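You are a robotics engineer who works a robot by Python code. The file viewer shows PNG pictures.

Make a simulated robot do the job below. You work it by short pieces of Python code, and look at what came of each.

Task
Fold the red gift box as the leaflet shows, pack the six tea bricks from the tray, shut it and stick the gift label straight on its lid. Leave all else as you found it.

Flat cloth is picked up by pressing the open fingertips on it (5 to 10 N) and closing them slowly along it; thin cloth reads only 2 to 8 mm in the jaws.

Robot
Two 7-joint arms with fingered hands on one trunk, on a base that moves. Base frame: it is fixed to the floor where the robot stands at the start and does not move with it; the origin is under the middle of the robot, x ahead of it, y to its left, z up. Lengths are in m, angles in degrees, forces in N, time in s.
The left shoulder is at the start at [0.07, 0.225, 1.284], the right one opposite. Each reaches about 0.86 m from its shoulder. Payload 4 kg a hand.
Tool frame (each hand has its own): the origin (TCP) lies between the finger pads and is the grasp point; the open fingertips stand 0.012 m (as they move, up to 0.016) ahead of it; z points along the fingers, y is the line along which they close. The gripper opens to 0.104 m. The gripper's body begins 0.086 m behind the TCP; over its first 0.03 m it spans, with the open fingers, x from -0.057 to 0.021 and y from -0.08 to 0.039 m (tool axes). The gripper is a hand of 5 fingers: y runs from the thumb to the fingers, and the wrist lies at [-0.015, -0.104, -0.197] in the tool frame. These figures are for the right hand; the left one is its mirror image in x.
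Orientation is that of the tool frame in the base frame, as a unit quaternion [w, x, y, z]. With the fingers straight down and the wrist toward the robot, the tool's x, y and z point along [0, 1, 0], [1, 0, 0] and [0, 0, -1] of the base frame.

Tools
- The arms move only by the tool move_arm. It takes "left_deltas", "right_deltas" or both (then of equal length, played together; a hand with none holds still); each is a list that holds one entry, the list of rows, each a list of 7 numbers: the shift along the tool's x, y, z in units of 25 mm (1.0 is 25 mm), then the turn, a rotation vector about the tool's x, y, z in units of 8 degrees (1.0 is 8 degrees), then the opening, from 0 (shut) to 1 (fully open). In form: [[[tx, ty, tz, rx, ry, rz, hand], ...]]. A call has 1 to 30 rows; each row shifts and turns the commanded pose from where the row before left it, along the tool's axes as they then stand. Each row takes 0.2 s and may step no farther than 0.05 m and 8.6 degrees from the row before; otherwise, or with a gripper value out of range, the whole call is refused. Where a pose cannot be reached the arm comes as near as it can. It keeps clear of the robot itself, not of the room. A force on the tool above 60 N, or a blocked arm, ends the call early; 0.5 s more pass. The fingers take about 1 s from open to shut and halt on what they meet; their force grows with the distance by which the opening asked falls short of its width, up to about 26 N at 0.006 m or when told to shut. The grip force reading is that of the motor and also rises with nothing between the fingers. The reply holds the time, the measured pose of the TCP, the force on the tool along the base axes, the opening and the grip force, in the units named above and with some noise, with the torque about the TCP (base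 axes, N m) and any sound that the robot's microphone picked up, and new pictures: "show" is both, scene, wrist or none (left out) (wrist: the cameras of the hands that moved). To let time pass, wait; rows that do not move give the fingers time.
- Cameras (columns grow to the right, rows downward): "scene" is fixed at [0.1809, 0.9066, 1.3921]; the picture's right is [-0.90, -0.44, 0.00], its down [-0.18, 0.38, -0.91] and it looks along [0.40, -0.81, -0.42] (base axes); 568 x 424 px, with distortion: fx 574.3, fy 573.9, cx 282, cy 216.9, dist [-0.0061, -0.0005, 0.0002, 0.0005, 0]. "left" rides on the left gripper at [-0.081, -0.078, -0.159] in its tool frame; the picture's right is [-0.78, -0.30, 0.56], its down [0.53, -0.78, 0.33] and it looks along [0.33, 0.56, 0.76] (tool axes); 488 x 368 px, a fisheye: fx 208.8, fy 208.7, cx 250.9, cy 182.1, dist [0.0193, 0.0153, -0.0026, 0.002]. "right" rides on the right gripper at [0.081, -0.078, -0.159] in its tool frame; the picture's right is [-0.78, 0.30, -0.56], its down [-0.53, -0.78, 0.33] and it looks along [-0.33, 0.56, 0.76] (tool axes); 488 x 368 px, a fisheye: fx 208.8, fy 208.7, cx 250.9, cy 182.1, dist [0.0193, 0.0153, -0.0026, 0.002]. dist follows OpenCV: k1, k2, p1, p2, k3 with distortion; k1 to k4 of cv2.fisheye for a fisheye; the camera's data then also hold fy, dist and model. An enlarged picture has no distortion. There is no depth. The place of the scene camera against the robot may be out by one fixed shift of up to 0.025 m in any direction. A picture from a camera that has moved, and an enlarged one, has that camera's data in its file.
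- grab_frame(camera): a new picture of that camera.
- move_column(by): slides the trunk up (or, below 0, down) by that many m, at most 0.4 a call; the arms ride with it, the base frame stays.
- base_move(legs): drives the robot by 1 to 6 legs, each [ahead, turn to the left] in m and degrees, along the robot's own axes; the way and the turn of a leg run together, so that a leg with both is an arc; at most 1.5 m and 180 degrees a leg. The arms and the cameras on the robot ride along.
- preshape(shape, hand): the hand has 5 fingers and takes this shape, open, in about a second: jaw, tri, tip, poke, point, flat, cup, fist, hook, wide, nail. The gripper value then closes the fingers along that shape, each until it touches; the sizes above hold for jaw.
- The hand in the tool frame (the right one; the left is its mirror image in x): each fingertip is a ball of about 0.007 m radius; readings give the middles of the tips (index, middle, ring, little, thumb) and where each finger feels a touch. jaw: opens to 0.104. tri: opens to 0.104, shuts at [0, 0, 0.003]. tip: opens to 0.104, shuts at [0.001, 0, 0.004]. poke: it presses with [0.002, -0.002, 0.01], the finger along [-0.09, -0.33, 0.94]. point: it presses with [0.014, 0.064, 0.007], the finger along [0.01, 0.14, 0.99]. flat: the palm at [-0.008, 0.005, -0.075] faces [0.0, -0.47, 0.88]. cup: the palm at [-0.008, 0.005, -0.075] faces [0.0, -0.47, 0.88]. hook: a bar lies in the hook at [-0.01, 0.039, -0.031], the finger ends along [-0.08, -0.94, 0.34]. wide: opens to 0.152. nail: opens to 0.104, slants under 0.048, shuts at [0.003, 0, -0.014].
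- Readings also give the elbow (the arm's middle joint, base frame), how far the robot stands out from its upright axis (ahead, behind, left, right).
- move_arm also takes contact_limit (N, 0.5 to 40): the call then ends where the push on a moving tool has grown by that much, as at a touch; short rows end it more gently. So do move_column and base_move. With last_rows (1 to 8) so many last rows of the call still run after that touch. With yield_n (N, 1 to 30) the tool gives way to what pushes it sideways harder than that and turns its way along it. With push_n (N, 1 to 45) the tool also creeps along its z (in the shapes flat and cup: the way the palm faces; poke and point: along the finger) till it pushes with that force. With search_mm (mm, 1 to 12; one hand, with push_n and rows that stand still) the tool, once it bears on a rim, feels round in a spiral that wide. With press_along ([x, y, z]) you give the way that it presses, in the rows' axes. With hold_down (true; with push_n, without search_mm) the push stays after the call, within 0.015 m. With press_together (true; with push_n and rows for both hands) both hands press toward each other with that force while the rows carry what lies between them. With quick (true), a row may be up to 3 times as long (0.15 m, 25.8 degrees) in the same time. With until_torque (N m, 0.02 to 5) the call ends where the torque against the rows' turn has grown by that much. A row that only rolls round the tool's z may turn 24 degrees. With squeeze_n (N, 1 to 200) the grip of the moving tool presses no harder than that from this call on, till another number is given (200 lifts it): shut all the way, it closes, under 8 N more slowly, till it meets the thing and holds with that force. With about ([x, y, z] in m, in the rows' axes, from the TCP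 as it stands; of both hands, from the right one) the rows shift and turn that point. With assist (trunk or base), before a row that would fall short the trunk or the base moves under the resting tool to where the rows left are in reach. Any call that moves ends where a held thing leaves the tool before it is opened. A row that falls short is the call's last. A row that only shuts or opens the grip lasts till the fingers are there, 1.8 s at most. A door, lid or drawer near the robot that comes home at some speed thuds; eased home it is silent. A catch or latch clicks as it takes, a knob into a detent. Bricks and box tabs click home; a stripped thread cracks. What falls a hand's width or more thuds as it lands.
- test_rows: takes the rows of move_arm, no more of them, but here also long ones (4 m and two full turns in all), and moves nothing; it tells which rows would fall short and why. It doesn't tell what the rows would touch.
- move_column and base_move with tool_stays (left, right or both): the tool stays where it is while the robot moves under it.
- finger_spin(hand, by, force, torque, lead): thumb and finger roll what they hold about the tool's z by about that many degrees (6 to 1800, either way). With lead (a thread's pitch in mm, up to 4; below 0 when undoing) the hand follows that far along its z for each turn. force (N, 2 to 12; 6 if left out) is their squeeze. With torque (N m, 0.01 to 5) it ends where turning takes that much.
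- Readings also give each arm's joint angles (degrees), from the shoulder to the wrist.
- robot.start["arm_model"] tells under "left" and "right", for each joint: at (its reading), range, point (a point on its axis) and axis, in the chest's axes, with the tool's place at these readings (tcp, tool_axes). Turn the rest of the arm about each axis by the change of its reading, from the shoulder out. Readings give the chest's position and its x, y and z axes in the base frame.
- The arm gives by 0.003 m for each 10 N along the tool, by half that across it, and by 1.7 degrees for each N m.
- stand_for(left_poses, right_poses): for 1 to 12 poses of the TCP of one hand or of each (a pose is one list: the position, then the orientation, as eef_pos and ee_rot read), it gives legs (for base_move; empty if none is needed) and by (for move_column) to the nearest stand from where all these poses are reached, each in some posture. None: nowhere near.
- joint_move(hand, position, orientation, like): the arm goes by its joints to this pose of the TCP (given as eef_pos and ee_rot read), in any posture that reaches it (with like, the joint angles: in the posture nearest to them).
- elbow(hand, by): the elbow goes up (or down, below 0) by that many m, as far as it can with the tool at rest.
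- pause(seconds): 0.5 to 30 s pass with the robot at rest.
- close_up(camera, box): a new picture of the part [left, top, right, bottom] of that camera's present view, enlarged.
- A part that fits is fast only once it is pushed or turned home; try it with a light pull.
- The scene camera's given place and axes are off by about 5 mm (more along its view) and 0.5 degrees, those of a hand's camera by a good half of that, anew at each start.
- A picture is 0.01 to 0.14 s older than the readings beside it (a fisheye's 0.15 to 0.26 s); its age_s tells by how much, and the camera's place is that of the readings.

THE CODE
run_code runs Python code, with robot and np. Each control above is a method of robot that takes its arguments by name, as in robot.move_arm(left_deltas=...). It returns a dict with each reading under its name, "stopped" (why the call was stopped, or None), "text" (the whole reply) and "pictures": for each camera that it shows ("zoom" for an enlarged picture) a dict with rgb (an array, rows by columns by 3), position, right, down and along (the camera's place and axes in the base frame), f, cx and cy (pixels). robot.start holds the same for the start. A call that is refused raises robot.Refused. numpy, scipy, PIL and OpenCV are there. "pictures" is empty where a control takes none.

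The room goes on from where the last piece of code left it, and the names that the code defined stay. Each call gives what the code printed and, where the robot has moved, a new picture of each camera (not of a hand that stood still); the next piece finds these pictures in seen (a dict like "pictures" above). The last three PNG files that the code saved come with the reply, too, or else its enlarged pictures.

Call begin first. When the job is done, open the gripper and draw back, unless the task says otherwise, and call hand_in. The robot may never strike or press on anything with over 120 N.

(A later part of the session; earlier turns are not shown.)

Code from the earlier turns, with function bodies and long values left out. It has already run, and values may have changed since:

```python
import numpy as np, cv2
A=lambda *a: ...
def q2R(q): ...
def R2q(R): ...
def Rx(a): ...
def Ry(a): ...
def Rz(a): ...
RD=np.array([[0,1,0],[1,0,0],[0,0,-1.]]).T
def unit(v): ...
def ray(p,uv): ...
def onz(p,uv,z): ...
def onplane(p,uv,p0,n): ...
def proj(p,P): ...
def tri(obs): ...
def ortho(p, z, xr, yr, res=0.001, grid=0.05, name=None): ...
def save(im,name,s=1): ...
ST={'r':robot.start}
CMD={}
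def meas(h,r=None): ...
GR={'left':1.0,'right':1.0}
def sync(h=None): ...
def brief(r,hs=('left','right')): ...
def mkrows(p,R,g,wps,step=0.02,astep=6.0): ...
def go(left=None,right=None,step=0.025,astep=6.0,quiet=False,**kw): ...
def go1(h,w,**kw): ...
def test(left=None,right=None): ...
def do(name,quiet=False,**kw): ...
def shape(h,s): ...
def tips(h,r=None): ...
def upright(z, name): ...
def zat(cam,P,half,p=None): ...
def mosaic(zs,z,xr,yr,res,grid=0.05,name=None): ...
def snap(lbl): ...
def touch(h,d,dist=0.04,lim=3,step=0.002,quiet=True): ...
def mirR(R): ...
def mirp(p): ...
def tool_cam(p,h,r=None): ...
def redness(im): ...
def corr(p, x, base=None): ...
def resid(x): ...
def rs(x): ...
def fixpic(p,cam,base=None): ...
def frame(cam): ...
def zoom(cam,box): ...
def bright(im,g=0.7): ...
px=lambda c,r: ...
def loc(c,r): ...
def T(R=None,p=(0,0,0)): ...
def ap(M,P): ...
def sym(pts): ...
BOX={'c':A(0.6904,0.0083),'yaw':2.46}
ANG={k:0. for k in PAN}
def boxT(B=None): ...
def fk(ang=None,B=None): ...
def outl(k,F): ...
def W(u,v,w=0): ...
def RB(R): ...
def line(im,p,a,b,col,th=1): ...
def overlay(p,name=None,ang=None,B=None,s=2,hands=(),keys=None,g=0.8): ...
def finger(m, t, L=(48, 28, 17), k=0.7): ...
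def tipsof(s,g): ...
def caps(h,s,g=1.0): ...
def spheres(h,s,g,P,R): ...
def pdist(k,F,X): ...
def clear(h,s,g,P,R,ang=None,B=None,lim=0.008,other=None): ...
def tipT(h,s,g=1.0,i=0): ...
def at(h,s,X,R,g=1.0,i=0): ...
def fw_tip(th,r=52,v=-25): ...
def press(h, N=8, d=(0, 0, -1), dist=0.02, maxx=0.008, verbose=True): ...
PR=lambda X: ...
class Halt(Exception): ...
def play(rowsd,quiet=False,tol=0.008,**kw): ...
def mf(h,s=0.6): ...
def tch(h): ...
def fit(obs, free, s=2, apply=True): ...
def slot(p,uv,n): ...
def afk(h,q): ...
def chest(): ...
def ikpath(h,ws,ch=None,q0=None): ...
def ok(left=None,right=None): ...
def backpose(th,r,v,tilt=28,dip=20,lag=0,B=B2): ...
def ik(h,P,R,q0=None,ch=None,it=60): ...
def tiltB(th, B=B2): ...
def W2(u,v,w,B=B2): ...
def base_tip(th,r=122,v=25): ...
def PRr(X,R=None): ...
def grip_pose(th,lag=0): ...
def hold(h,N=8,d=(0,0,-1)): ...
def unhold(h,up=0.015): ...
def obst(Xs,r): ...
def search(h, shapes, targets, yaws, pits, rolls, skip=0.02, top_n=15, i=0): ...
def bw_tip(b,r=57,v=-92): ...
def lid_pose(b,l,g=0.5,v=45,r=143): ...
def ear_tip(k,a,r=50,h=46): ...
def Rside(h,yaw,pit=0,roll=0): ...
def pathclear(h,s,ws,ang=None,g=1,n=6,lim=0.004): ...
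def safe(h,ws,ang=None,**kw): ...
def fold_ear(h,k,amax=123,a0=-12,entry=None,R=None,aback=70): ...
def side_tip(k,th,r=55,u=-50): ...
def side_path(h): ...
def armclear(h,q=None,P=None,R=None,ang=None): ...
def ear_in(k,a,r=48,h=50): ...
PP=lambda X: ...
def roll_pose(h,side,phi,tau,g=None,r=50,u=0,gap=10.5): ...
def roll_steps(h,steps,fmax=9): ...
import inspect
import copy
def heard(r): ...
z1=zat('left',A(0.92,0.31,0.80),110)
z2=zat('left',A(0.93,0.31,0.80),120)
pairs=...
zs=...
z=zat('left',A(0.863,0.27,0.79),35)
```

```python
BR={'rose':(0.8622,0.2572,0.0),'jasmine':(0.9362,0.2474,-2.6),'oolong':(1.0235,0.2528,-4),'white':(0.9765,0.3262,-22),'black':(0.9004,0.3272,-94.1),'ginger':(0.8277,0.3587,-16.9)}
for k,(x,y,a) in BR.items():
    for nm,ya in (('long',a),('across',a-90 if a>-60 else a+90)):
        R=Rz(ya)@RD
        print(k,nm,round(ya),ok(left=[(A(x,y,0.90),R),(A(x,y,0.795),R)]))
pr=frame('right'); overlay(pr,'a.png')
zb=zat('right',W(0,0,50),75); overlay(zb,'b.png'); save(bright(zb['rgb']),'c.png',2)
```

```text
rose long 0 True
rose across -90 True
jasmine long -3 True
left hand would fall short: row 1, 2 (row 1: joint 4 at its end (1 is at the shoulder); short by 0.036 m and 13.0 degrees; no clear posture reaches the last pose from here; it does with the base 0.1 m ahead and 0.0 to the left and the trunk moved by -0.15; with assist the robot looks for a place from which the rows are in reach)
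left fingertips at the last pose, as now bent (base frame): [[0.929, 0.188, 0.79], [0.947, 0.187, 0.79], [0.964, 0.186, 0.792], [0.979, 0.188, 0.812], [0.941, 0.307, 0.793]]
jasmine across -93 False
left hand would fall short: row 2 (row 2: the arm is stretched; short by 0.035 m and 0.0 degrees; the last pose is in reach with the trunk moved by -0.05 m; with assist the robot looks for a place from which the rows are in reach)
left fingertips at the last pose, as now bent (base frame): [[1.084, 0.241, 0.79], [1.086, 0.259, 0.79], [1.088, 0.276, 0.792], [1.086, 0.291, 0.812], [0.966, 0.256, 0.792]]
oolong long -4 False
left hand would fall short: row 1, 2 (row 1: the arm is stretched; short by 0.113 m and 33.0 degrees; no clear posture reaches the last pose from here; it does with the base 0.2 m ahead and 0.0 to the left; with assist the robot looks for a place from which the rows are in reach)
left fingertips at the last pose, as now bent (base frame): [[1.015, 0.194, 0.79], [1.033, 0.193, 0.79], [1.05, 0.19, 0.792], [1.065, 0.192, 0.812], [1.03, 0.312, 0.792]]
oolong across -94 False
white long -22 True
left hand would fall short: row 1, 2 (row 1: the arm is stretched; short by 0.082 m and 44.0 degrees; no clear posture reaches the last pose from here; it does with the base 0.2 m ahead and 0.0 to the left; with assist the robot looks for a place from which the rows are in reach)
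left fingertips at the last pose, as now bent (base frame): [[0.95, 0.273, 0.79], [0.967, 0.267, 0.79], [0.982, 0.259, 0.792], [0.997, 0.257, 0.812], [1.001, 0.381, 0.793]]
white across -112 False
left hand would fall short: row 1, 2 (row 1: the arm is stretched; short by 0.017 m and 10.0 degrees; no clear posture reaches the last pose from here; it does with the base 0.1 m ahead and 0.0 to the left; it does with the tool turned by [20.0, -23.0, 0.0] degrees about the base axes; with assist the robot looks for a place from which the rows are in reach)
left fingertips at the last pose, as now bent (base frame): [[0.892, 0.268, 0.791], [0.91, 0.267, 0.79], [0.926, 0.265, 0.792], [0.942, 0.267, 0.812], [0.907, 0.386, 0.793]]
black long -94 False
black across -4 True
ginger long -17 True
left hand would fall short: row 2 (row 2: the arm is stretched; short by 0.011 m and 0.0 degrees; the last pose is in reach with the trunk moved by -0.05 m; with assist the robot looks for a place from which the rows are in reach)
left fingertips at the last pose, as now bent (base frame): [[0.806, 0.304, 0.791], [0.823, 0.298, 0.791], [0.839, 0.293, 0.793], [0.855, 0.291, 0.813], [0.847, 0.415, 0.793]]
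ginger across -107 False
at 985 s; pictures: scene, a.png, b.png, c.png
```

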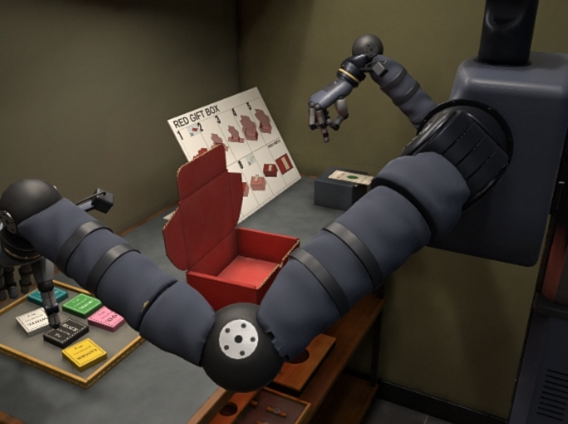

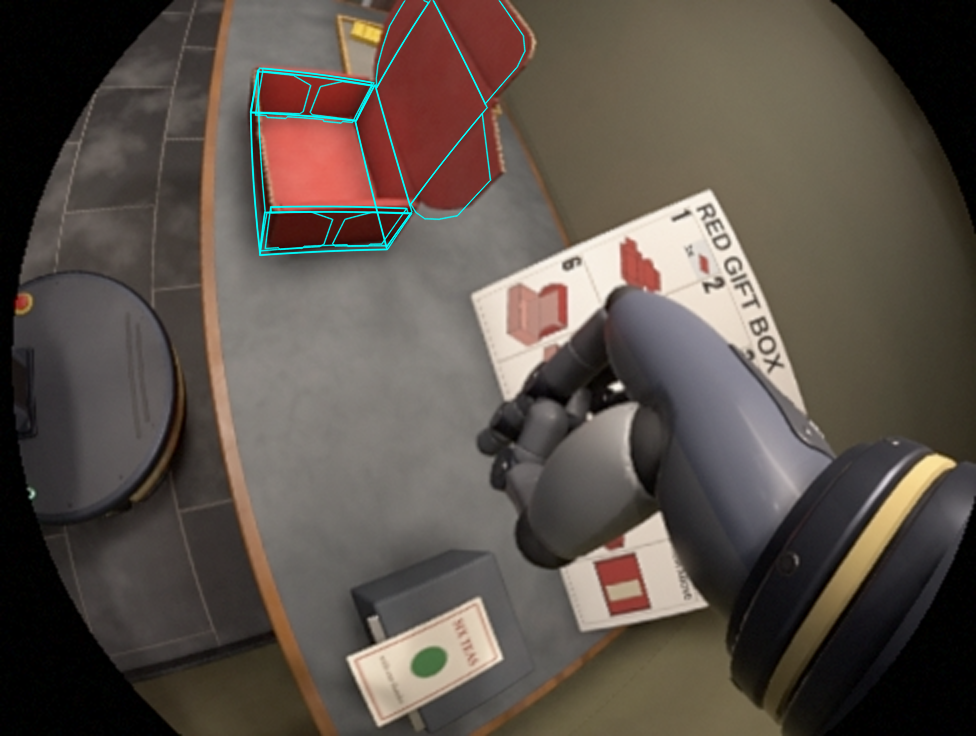

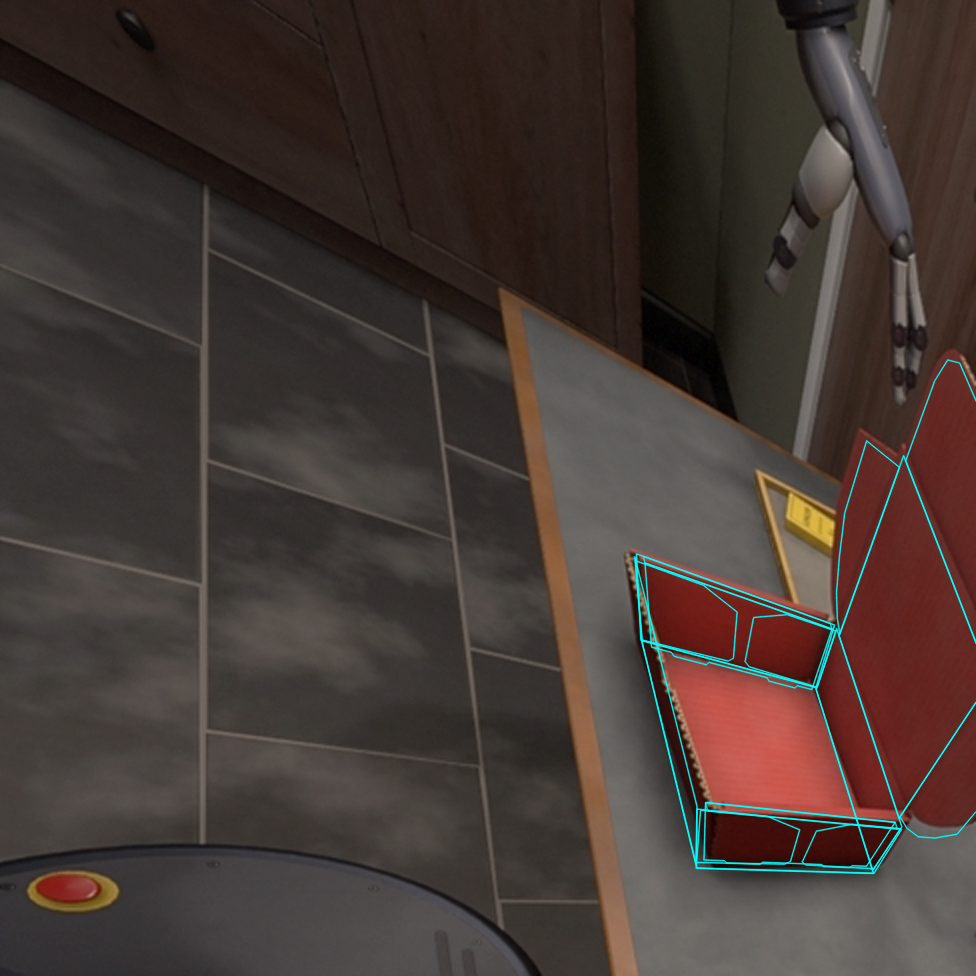

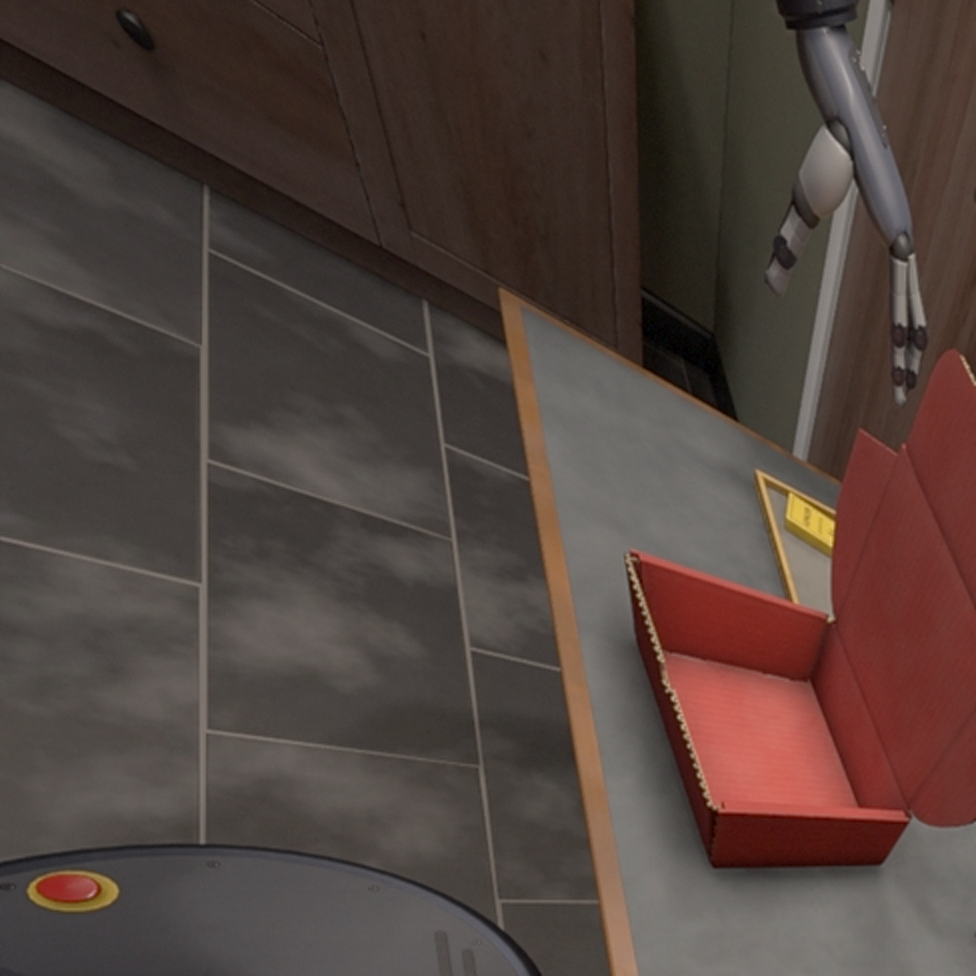

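```python
shape('left','tri')
for g in (1.0,0.65):
    p,R=CMD['left']; r=go1('left',(p,R,g,5),quiet=True); print(g,r['left_opening'],r['left_fingertips'])
ws=[(A(0.66,0.30,0.95),Rz(-10)@RD,0.65),(A(0.66,0.16,0.93),Rz(0)@RD,0.65)]
safe('left',ws); do('pause',quiet=True,seconds=0.6)
zb2=zat('left',W(0,0,30),110); overlay(zb2,'b.png'); save(bright(zb2['rgb']),'c.png',2)
zl=zat('right',A(0.885,-0.22,0.83),50); save(zl['rgb'],'d.png',2)
```

```text
1.0 0.0951 [[-0.0078, 0.059, 0.0033], [0.0083, 0.0595, 0.0027], [0.0252, -0.0069, -0.0554], [0.0356, -0.0086, -0.0617], [-0.0012, -0.0601, 0.0008]]
0.65 0.0662 [[-0.0078, 0.041, 0.0036], [0.0084, 0.0407, 0.0046], [0.0252, -0.0069, -0.0554], [0.0373, -0.0084, -0.0623], [-0.0005, -0.041, 0.0032]]
at 997 s; pictures: scene, left, b.png, c.png, d.png
```

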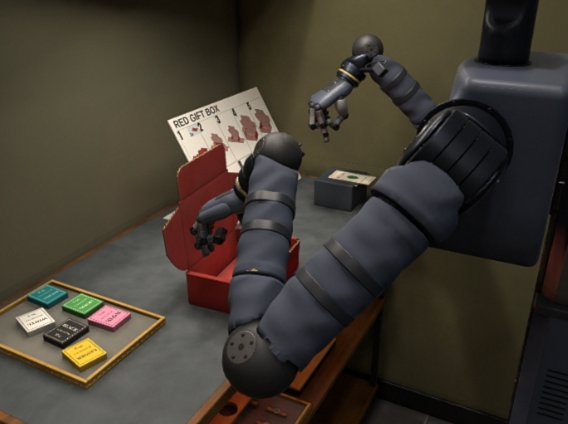

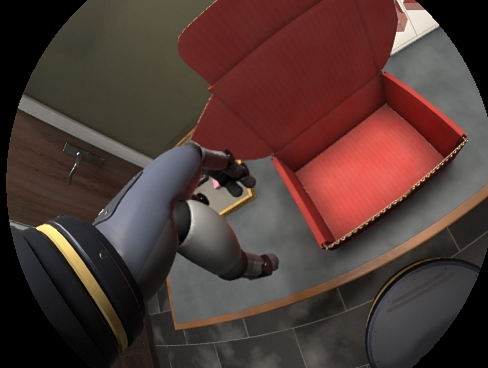

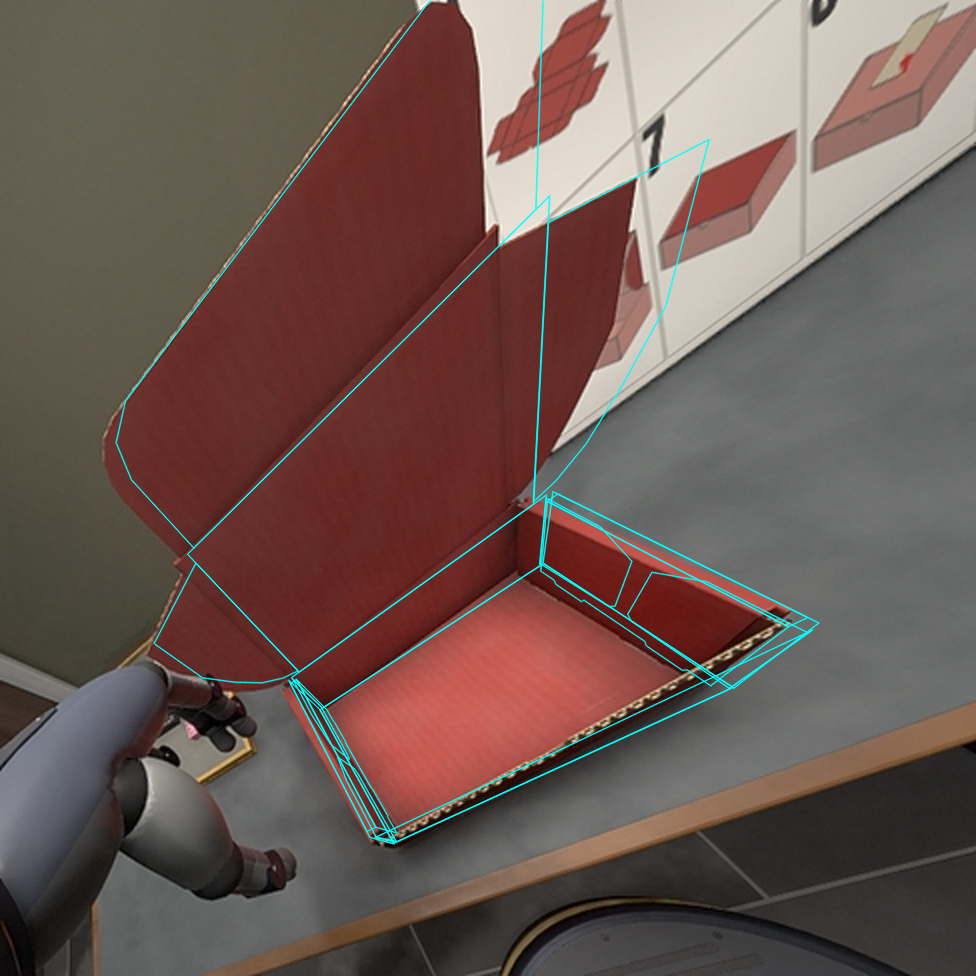

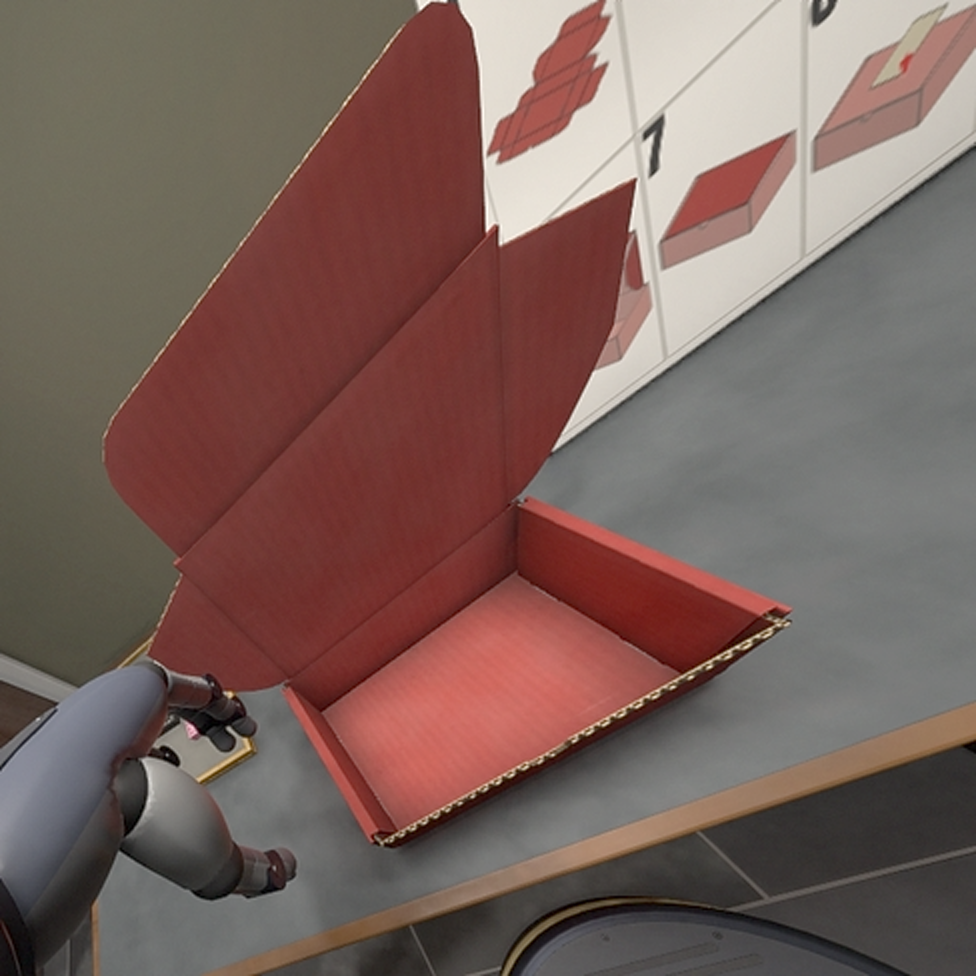

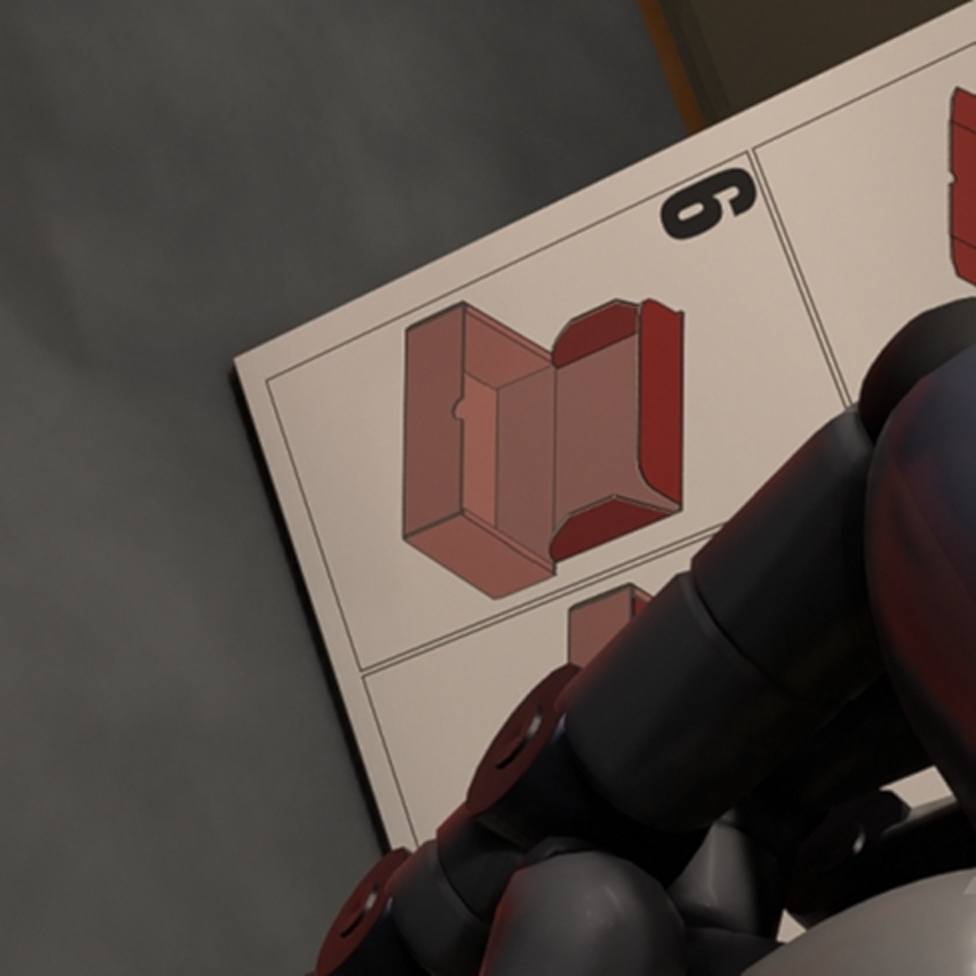

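```python
obs=[(zb2,(517,573),'base',(70.5,-101.1)),(zb2,(790,610),'SR',(68,-68.5)),(zb2,(528,496),'SR',(68,68.5)),(zb2,(283,688),'SL',(68,-68.5)),(zb2,(371,841),'SL',(68,68.5)),
(zb2,(383,843),'F',(67.5,-105.5)),(zb2,(790,623),'F',(67.5,105.5)),(zb2,(496,227),'lid',(139,-97)),(zb2,(176,563),'lid',(139,97)),(zb2,(636,180),'fR',(59,112)),(zb2,(420,645),'base',(70.5,-100),(70.5,100)),
(zb,(713,866),'SR',(0,-72)),(zb,(883,863),'SR',(0,72)),(zb,(632,551),'SL',(68,68.5)),(zb,(904,446),'lid',(139,97)),(zb,(909,815),'B',(67.5,-105.5))]
fit(obs,['x','y','yaw','F','B','lid'])
overlay(zb2,'b.png')
Rp=RB(RD)
for v in (-54,0,54,45):
    for u in (0,-5):
        print(v,u,clear('left','tri',0.65,W(u,v,12),Rp,lim=0.02), ok(left=[(W(u,v,120),Rp),(W(u,v,12),Rp)]))
print(armclear('left',P=W(0,-54,12),R=Rp))
```

```text
fit {'F': 86.6, 'B': 85.9, 'lid': -0.4} [0.7018 0.0247] {'yaw': 3.436} res [-0.6 -0.5 -1.3 -1.8  3.1  2.6  0.9  4.1 -0.7 -1.7 -2.   2.   0.2 -0.7 -0.2 -0.2 -0.7  0.4 -0.7 -1.   2.2 -2.8  1.5 -4.   1.8  1.2  0.1 -1.3  0.7 -0.2  2.3]
-54 0 {'base': ('i2', 1), 'B': ('m0', 9), 'lid': ('m0', 18), 'table': ('i2', 3)} True
-54 -5 {'base': ('i2', 1), 'F': ('t0', 16), 'B': ('m0', 14), 'table': ('i2', 3)} True
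0 0 {'base': ('i2', 1), 'B': ('m0', 9), 'lid': ('m0', 18), 'table': ('i2', 3)} True
0 -5 {'base': ('i2', 1), 'F': ('t0', 16), 'B': ('m0', 14), 'table': ('i2', 3)} True
54 0 {'base': ('i2', 1), 'B': ('m0', 9), 'eFL': ('l1', 7), 'eBL': ('l0', 3), 'SL': ('l0', 4), 'sL': ('l0', -2), 'IL': ('l0', -2), 'lid': ('m0', 18), 'table': ('i2', 3)} True
54 -5 {'base': ('i2', 1), 'F': ('t0', 16), 'B': ('m0', 14), 'eFL': ('l1', 6), 'eBL': ('l0', 3), 'SL': ('l0', 4), 'sL': ('l0', -2), 'IL': ('l0', -2), 'table': ('i2', 3)} True
45 0 {'base': ('i2', 1), 'B': ('m0', 9), 'eFL': ('l1', 16), 'eBL': ('l0', 12), 'SL': ('l0', 13), 'sL': ('l0', 7), 'IL': ('l0', 7), 'lid': ('m0', 18), 'table': ('i2', 3)} True
45 -5 {'base': ('i2', 1), 'F': ('t0', 16), 'B': ('m0', 14), 'eFL': ('l1', 15), 'eBL': ('l0', 12), 'SL': ('l0', 13), 'sL': ('l0', 7), 'IL': ('l0', 7), 'table': ('i2', 3)} True
('F', 73, 'table', 92, 'obst', 219, array([0.5 , 0.26, 0.91]))
at 997 s; pictures: scene, b.png
```

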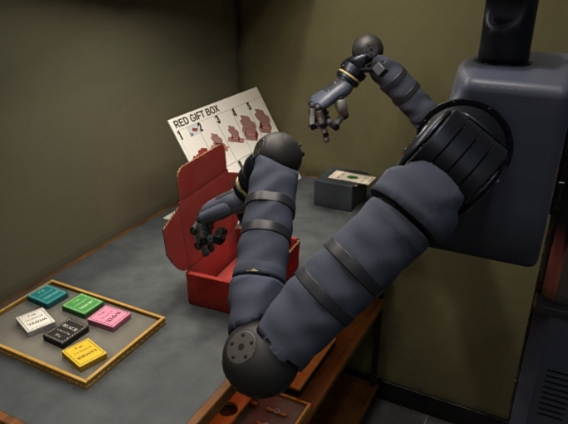

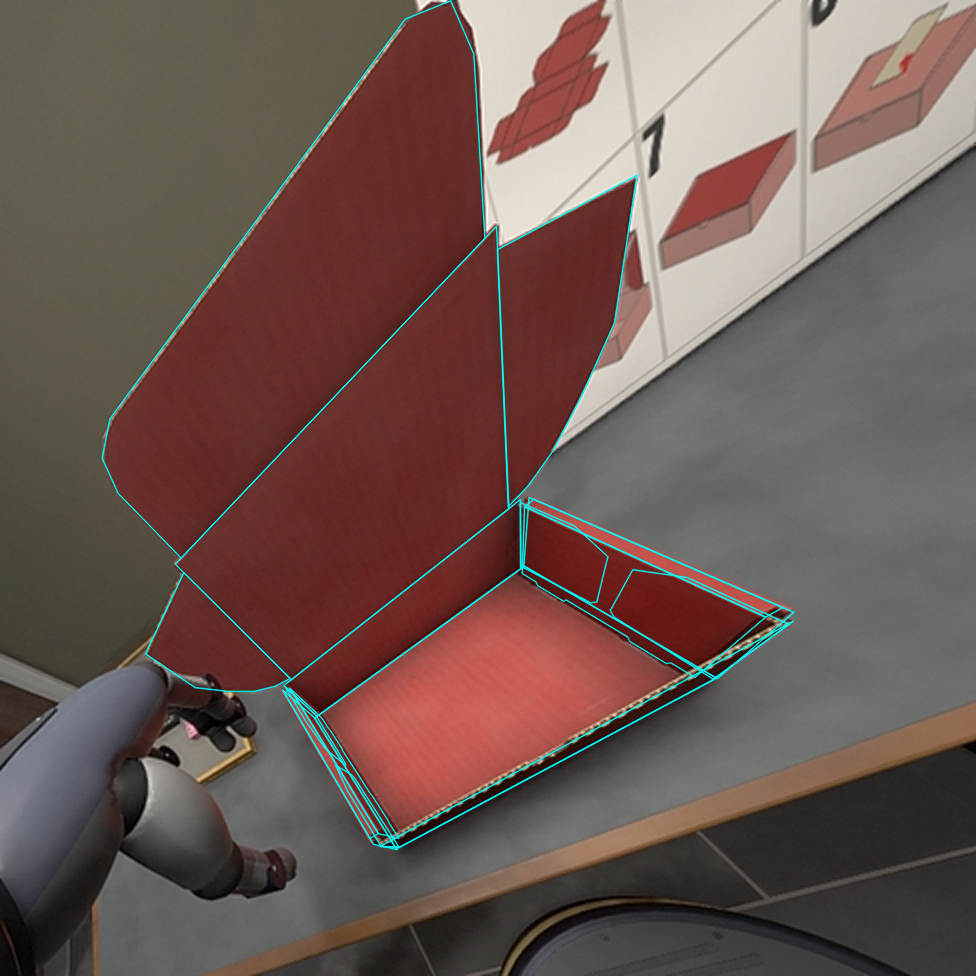

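```python
sp=spheres('left','tri',0.65) if len(inspect.signature(spheres).parameters)==3 else None
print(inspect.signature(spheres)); 
if sp is not None:
    print(type(sp)); 
    try:
        for s_ in sp: print(s_)
    except Exception as e: print(e)
for k,(x,y,a) in BR.items():
    R=Rz(a if k!='black' else -4.1)@RD
    print(k,[clear('left','tri',0.65,A(x,y,z),R,lim=0.06) for z in (0.797,0.86)])
```

```text
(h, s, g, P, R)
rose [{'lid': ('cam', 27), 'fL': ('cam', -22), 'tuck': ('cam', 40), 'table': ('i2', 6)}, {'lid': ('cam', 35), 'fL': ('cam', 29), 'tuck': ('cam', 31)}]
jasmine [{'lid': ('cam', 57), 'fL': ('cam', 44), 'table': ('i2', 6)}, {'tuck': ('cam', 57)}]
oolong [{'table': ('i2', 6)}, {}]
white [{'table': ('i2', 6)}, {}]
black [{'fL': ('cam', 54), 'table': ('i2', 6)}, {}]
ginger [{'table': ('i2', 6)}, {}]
at 997 s; pictures: none, as the robot has not moved
```

```python
Bo=copy.deepcopy(BOX); BOX.update({'c':A(0.68,-0.03),'yaw':0.0})
print([ok(left=[(W(-2,v,120),RD),(W(-2,v,12),RD)]) for v in (-61,44)], armclear('left',P=W(-2,-61,12),R=RD))
print([clear('left','tri',0.65,A(0.8622,0.2572,z),RD,lim=0.06) for z in (0.797,0.86)])
BOX.update({'c':A(0.68,-0.03),'yaw':-1.5}); P1=W(-11,105.3,42); R1=Rside('left',-90); BOX.update(Bo)
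safe('right',[(A(0.66,-0.40,1.0),CMD['right'][1])])
shape('left','jaw')
Rg=Rside('left',-90); Pg=W(-11,105.3,42)
safe('left',[(Pg+A(-0.02,0.01,0.10),Rg,0.35),(Pg+A(0,0,0.05),Rg,0.35),(Pg,Rg,0.35)])
r=go1('left',(Pg,Rg,0.0,1),quiet=True,squeeze_n=10); print(mf('left'),ST['r']['left_opening'])
assert ok(left=[(P1,R1,0.0)])
go1('left',(P1+A(0,0,0.0005),R1,0.0),step=0.006,astep=1,quiet=True); print(mf('left'))
p,R=CMD['left']
go1('left',(p,R,0.35,5),quiet=True); go1('left',(p+A(-0.01,0,0.09),R,0.35),step=0.015,quiet=True)
BOX.update({'c':A(0.68,-0.03),'yaw':0.0})
safe('left',[(A(0.64,0.11,0.93),RD,0.65)]); shape('left','tri'); do('pause',quiet=True,seconds=0.6)
zb2=zat('left',W(0,0,30),110); overlay(zb2,'b.png'); save(bright(zb2['rgb']),'c.png',2)
```

```text
[True, True] ('F', 70, 'table', 92, 'obst', 224, array([0.51, 0.22, 0.91]))
[{'fL': ('cam', 31), 'table': ('i2', 6)}, {'fL': ('cam', 56)}]
[ 0.33 -0.35  0.01] 0.0029
[0.12 0.15 0.28]
at 1019 s; pictures: scene, right, left, b.png, c.png
```

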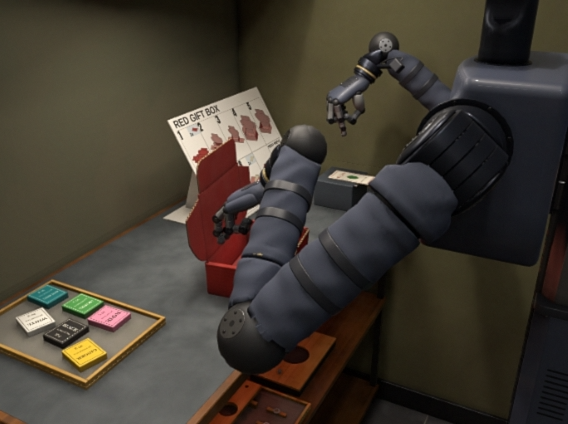

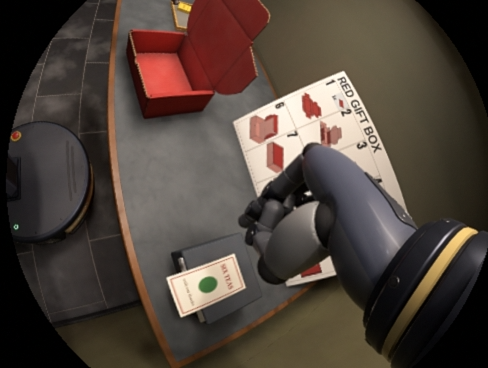

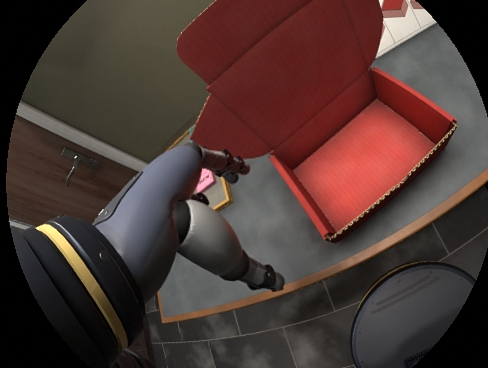

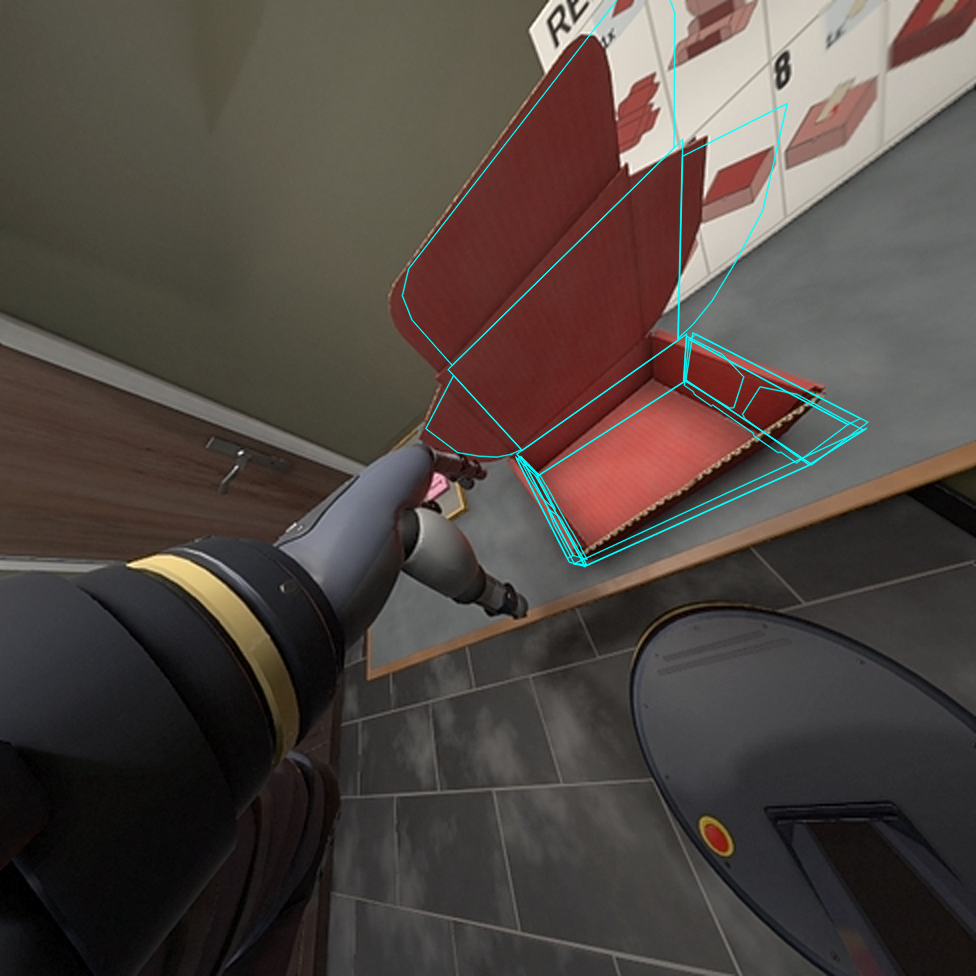

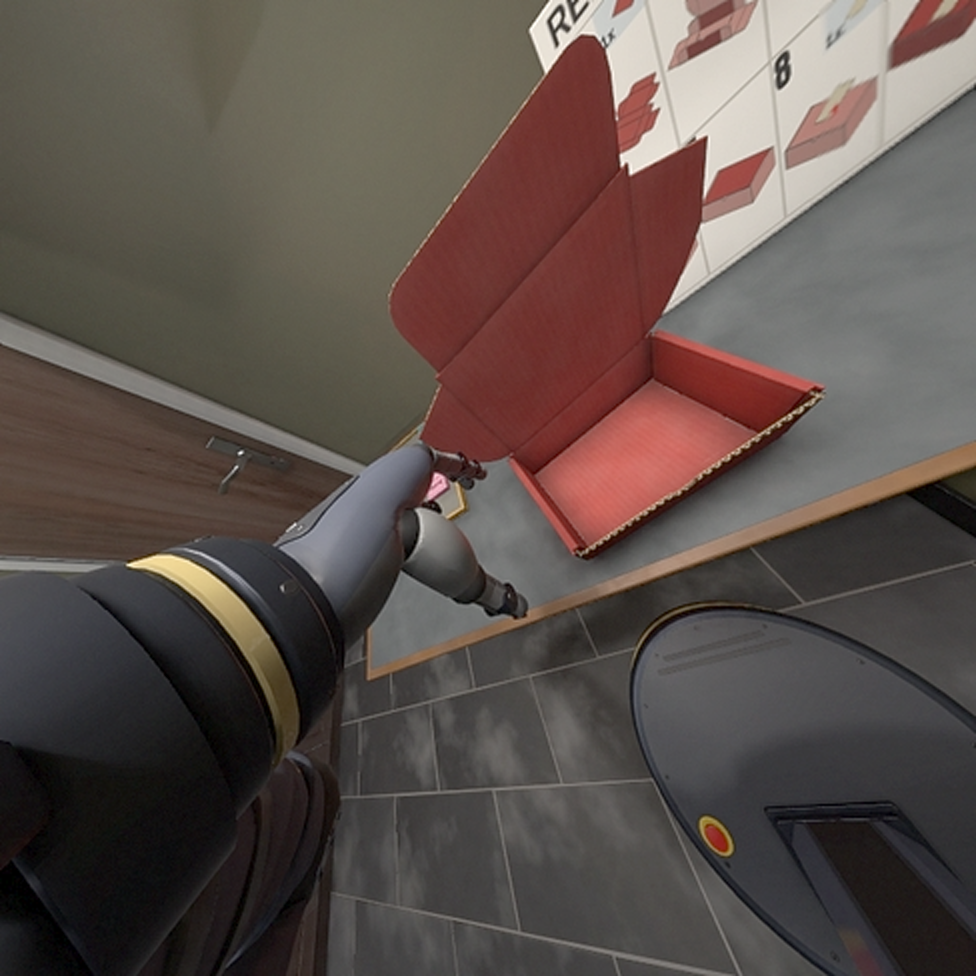

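```python
obs=[(zb2,(652,379),'base',(70.5,-101.1)),(zb2,(823,387),'SR',(68,-68.5)),(zb2,(659,330),'SR',(68,68.5)),(zb2,(509,460),'SL',(68,-68.5)),(zb2,(572,554),'SL',(68,68.5)),
(zb2,(580,554),'F',(67.5,-105.5)),(zb2,(822,393),'F',(67.5,105.5)),(zb2,(627,164),'lid',(139,-97)),(zb2,(437,375),'lid',(139,97)),(zb2,(707,136),'fR',(59,112)),(zb2,(590,429),'base',(70.5,-100),(70.5,100))]
fit(obs,['x','y','yaw','F','B','lid'])
overlay(zb2,'b.png')
print([clear('left','tri',0.65,A(0.8622,0.2572,z),RD,lim=0.06) for z in (0.797,0.86)])
x,y,a=BR['ginger']; R=Rz(a)@RD
safe('left',[(A(0.66,0.28,0.92),Rz(-8)@RD,0.66),(A(x,y,0.87),R,0.66),(A(x,y,0.815),R,0.66)])
do('pause',quiet=True,seconds=0.5)
z=zat('left',A(x,y,0.80),55)
def dots(z,Ps,name,s=2,c=(0,255,255)):
    from PIL import Image,ImageDraw
    im=Image.fromarray(np.ascontiguousarray(z['rgb'])).resize((z['rgb'].shape[1]*s,z['rgb'].shape[0]*s),Image.BICUBIC); d=ImageDraw.Draw(im)
    for poly in Ps:
        q=[tuple((A(*proj(z,P)[:2])+0.5)*s-0.5) for P in poly]
        d.line(q+q[:1],fill=c)
    im.save(name)
def brect(x,y,a,zz=0.796): return [A(x,y,zz)+Rz(a)@A(i*0.03,j*0.025,0) for i,j in ((1,1),(1,-1),(-1,-1),(-1,1))]
dots(z,[brect(*b) for b in BR.values()],'a.png'); print(ST['r']['left_fingertips'])
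```

```text
fit {'F': 86.9, 'B': 90.7, 'lid': -7.7} [ 0.6985 -0.028 ] {'yaw': 7.444} res [ 0.6 -0.7 -1.8 -2.   1.2  0.6  0.5  1.4 -0.  -4.  -1.3  0.1  0.4  0.2 -0.3 -0.  -0.2  0.7  0.1 -0.3 -0.4]
[{'fL': ('cam', 22), 'table': ('i2', 6)}, {'fL': ('cam', 50)}]
  near (2, np.float64(1.0), {'obst': 2})
Traceback (most recent call last):
  File "code119", line 7, in <module>
    safe('left',[(A(0.66,0.28,0.92),Rz(-8)@RD,0.66),(A(x,y,0.87),R,0.66),(A(x,y,0.815),R,0.66)])
    ~~~~^^^^^^^^^^^^^^^^^^^^^^^^^^^^^^^^^^^^^^^^^^^^^^^^^^^^^^^^^^^^^^^^^^^^^^^^^^^^^^^^^^^^^^^^
  File "code67", line 18, in safe
    assert pathclear(h,ST['r'][h+'_shape'],ws,ang,GR[h]),'path'; assert ok(**{h:ws}),'reach'
           ~~~~~~~~~^^^^^^^^^^^^^^^^^^^^^^^^^^^^^^^^^^^^
AssertionError: path
at 1019 s; pictures: b.png
```

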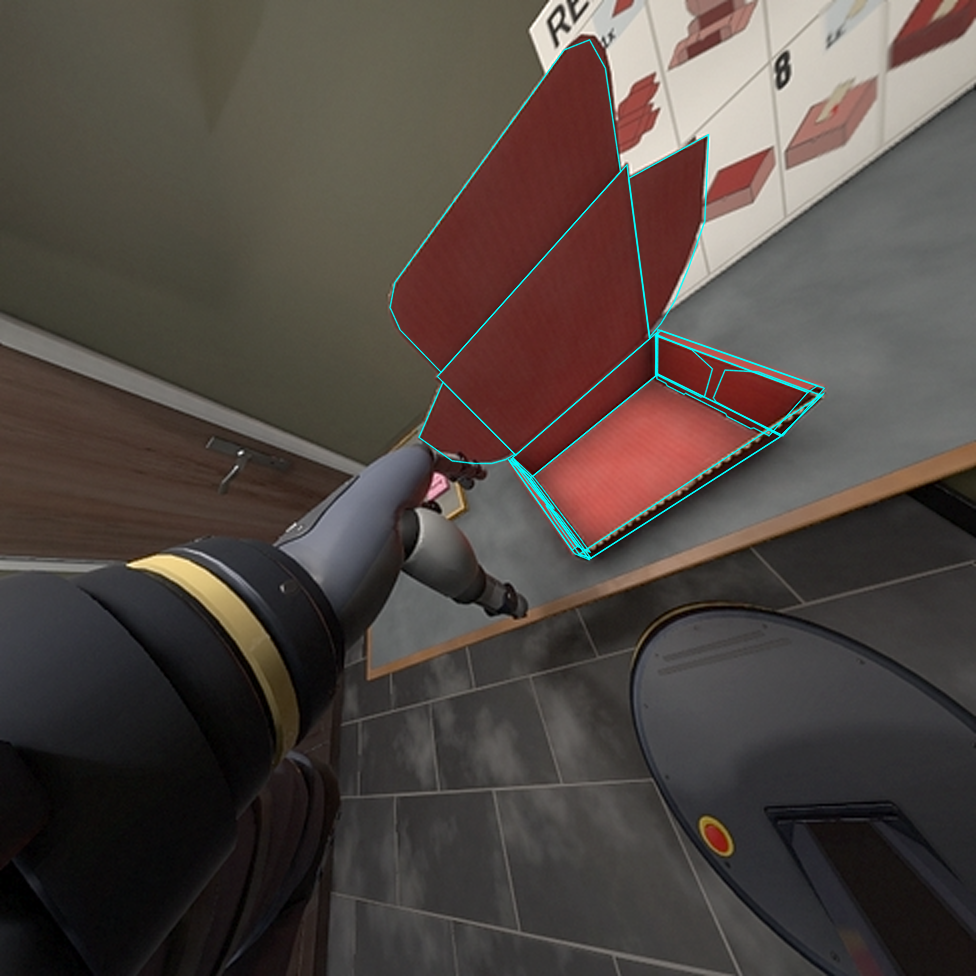

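```python
from PIL import Image,ImageDraw
def dots(z,Ps,name,s=2,c=(0,255,255)):
    im=Image.fromarray(np.ascontiguousarray(z['rgb'])).resize((z['rgb'].shape[1]*s,z['rgb'].shape[0]*s),Image.BICUBIC); d=ImageDraw.Draw(im)
    for poly in Ps:
        q=[tuple((np.ravel(proj(z,P))[:2]+0.5)*s-0.5) for P in poly]
        d.line(q+q[:1],fill=c)
    im.save(name)
def brect(x,y,a,zz=0.796): return [A(x,y,zz)+Rz(a)@A(i*0.03,j*0.025,0) for i,j in ((1,1),(1,-1),(-1,-1),(-1,1))]
ANG.update(B=87,lid=-3)
safe('left',[(A(0.66,0.28,0.92),Rz(-8)@RD,0.66),(A(x,y,0.87),R,0.66)])
go1('left',(A(x,y,0.815),R,0.66),step=0.012,quiet=True)
do('pause',quiet=True,seconds=0.5)
z=zat('left',A(x,y,0.80),55)
dots(z,[brect(*b) for b in BR.values()],'a.png'); print(ST['r']['left_fingertips'],meas('left')[0])
```

```text
[[-0.0085, 0.0417, 0.0042], [0.0086, 0.0417, 0.0037], [0.0247, -0.0069, -0.0557], [0.0365, -0.0085, -0.0623], [0.0002, -0.0414, 0.003]] [0.8291 0.3582 0.8153]
at 1026 s; pictures: scene, left, a.png
```

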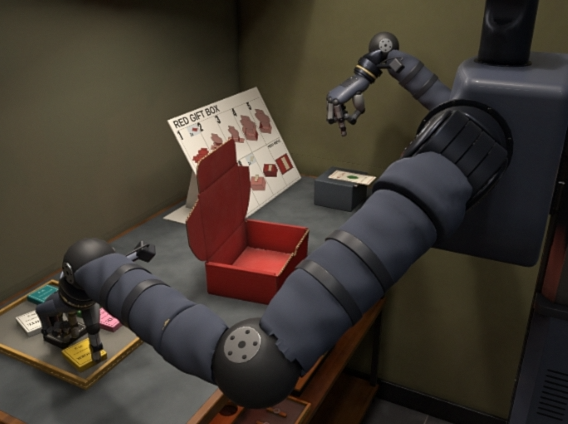

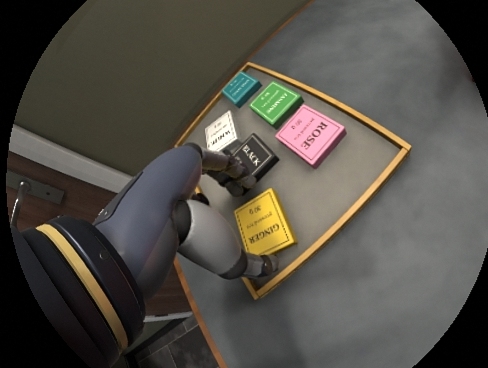

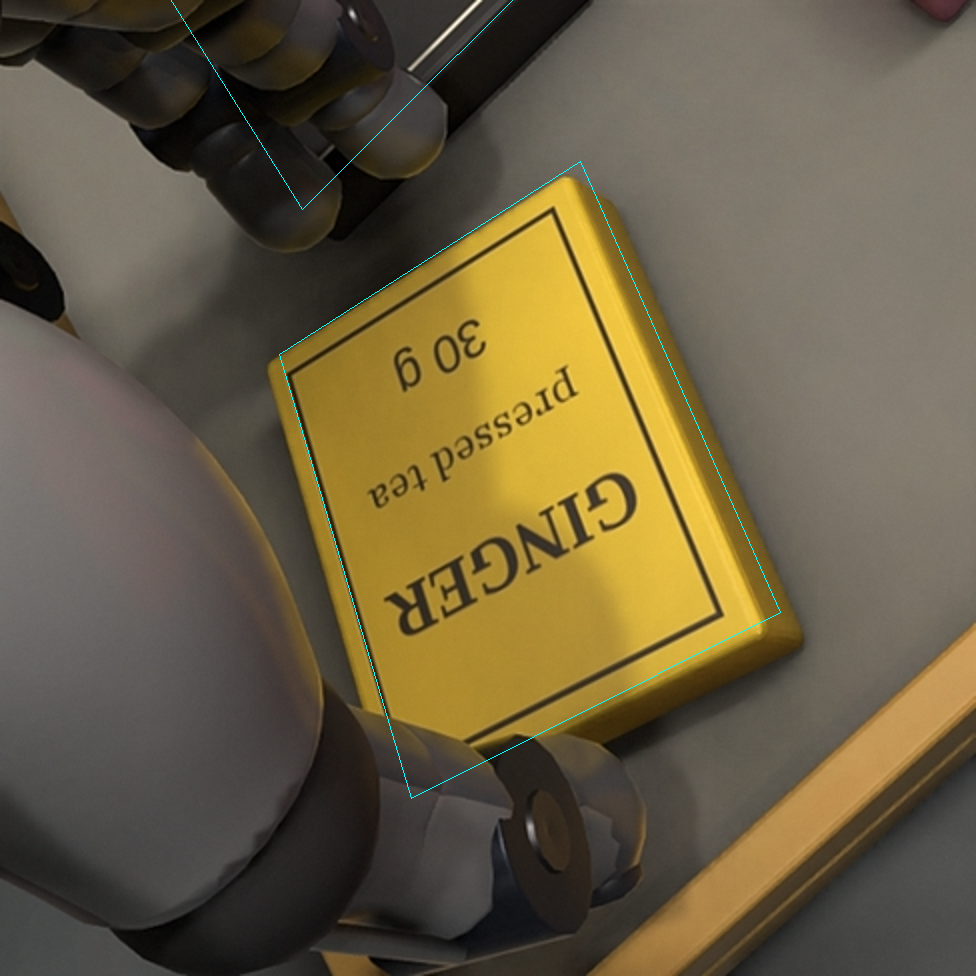

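```python
c=A(x-0.0005,y+0.001,0)
go1('left',(c+A(0,0,0.810),R,0.625,2),quiet=True)
p,R=CMD['left']; r=robot.move_arm(left_deltas=[mkrows(p,R,GR['left'],[(c+A(0,0,0.793),R)],0.002)[0]],contact_limit=2.0); ST['r']=r; brief(r,('left',)); sync('left'); print(r['left_fingertips'])
z=zat('left',A(x,y,0.80),55); dots(z,[brect(*b) for b in BR.values()],'a.png')
```

```text
t=1029.0 stop=stopped in row 7 (left hand): the force on the tool changed by as much as was asked; the commanded pose now lies on the row's line, as far along as the tool got
 L p=[0.8288 0.3594 0.8001] z=[-0.01  0.   -1.  ] y=[ 0.96 -0.29 -0.01] F=[0.1, 0.1, 0.6] op=0.0665 gf=0.1
   | left_touch: [-, [0.0121, 0.0412, 0.01], -, -, -]
   | left joints allow a turn about the tool's z of: [80.0, -160.0]
   | stopped in row 7 (left hand): the force on the tool changed by as much as was asked; the commanded pose now lies on the row's line, as far along as the tool got
[[-0.0089, 0.0388, 0.0046], [0.0079, 0.0397, 0.0037], [0.0247, -0.0073, -0.055], [0.0355, -0.0091, -0.0623], [0.0009, -0.0406, 0.0027]]
at 1029 s; pictures: scene, left, a.png
```

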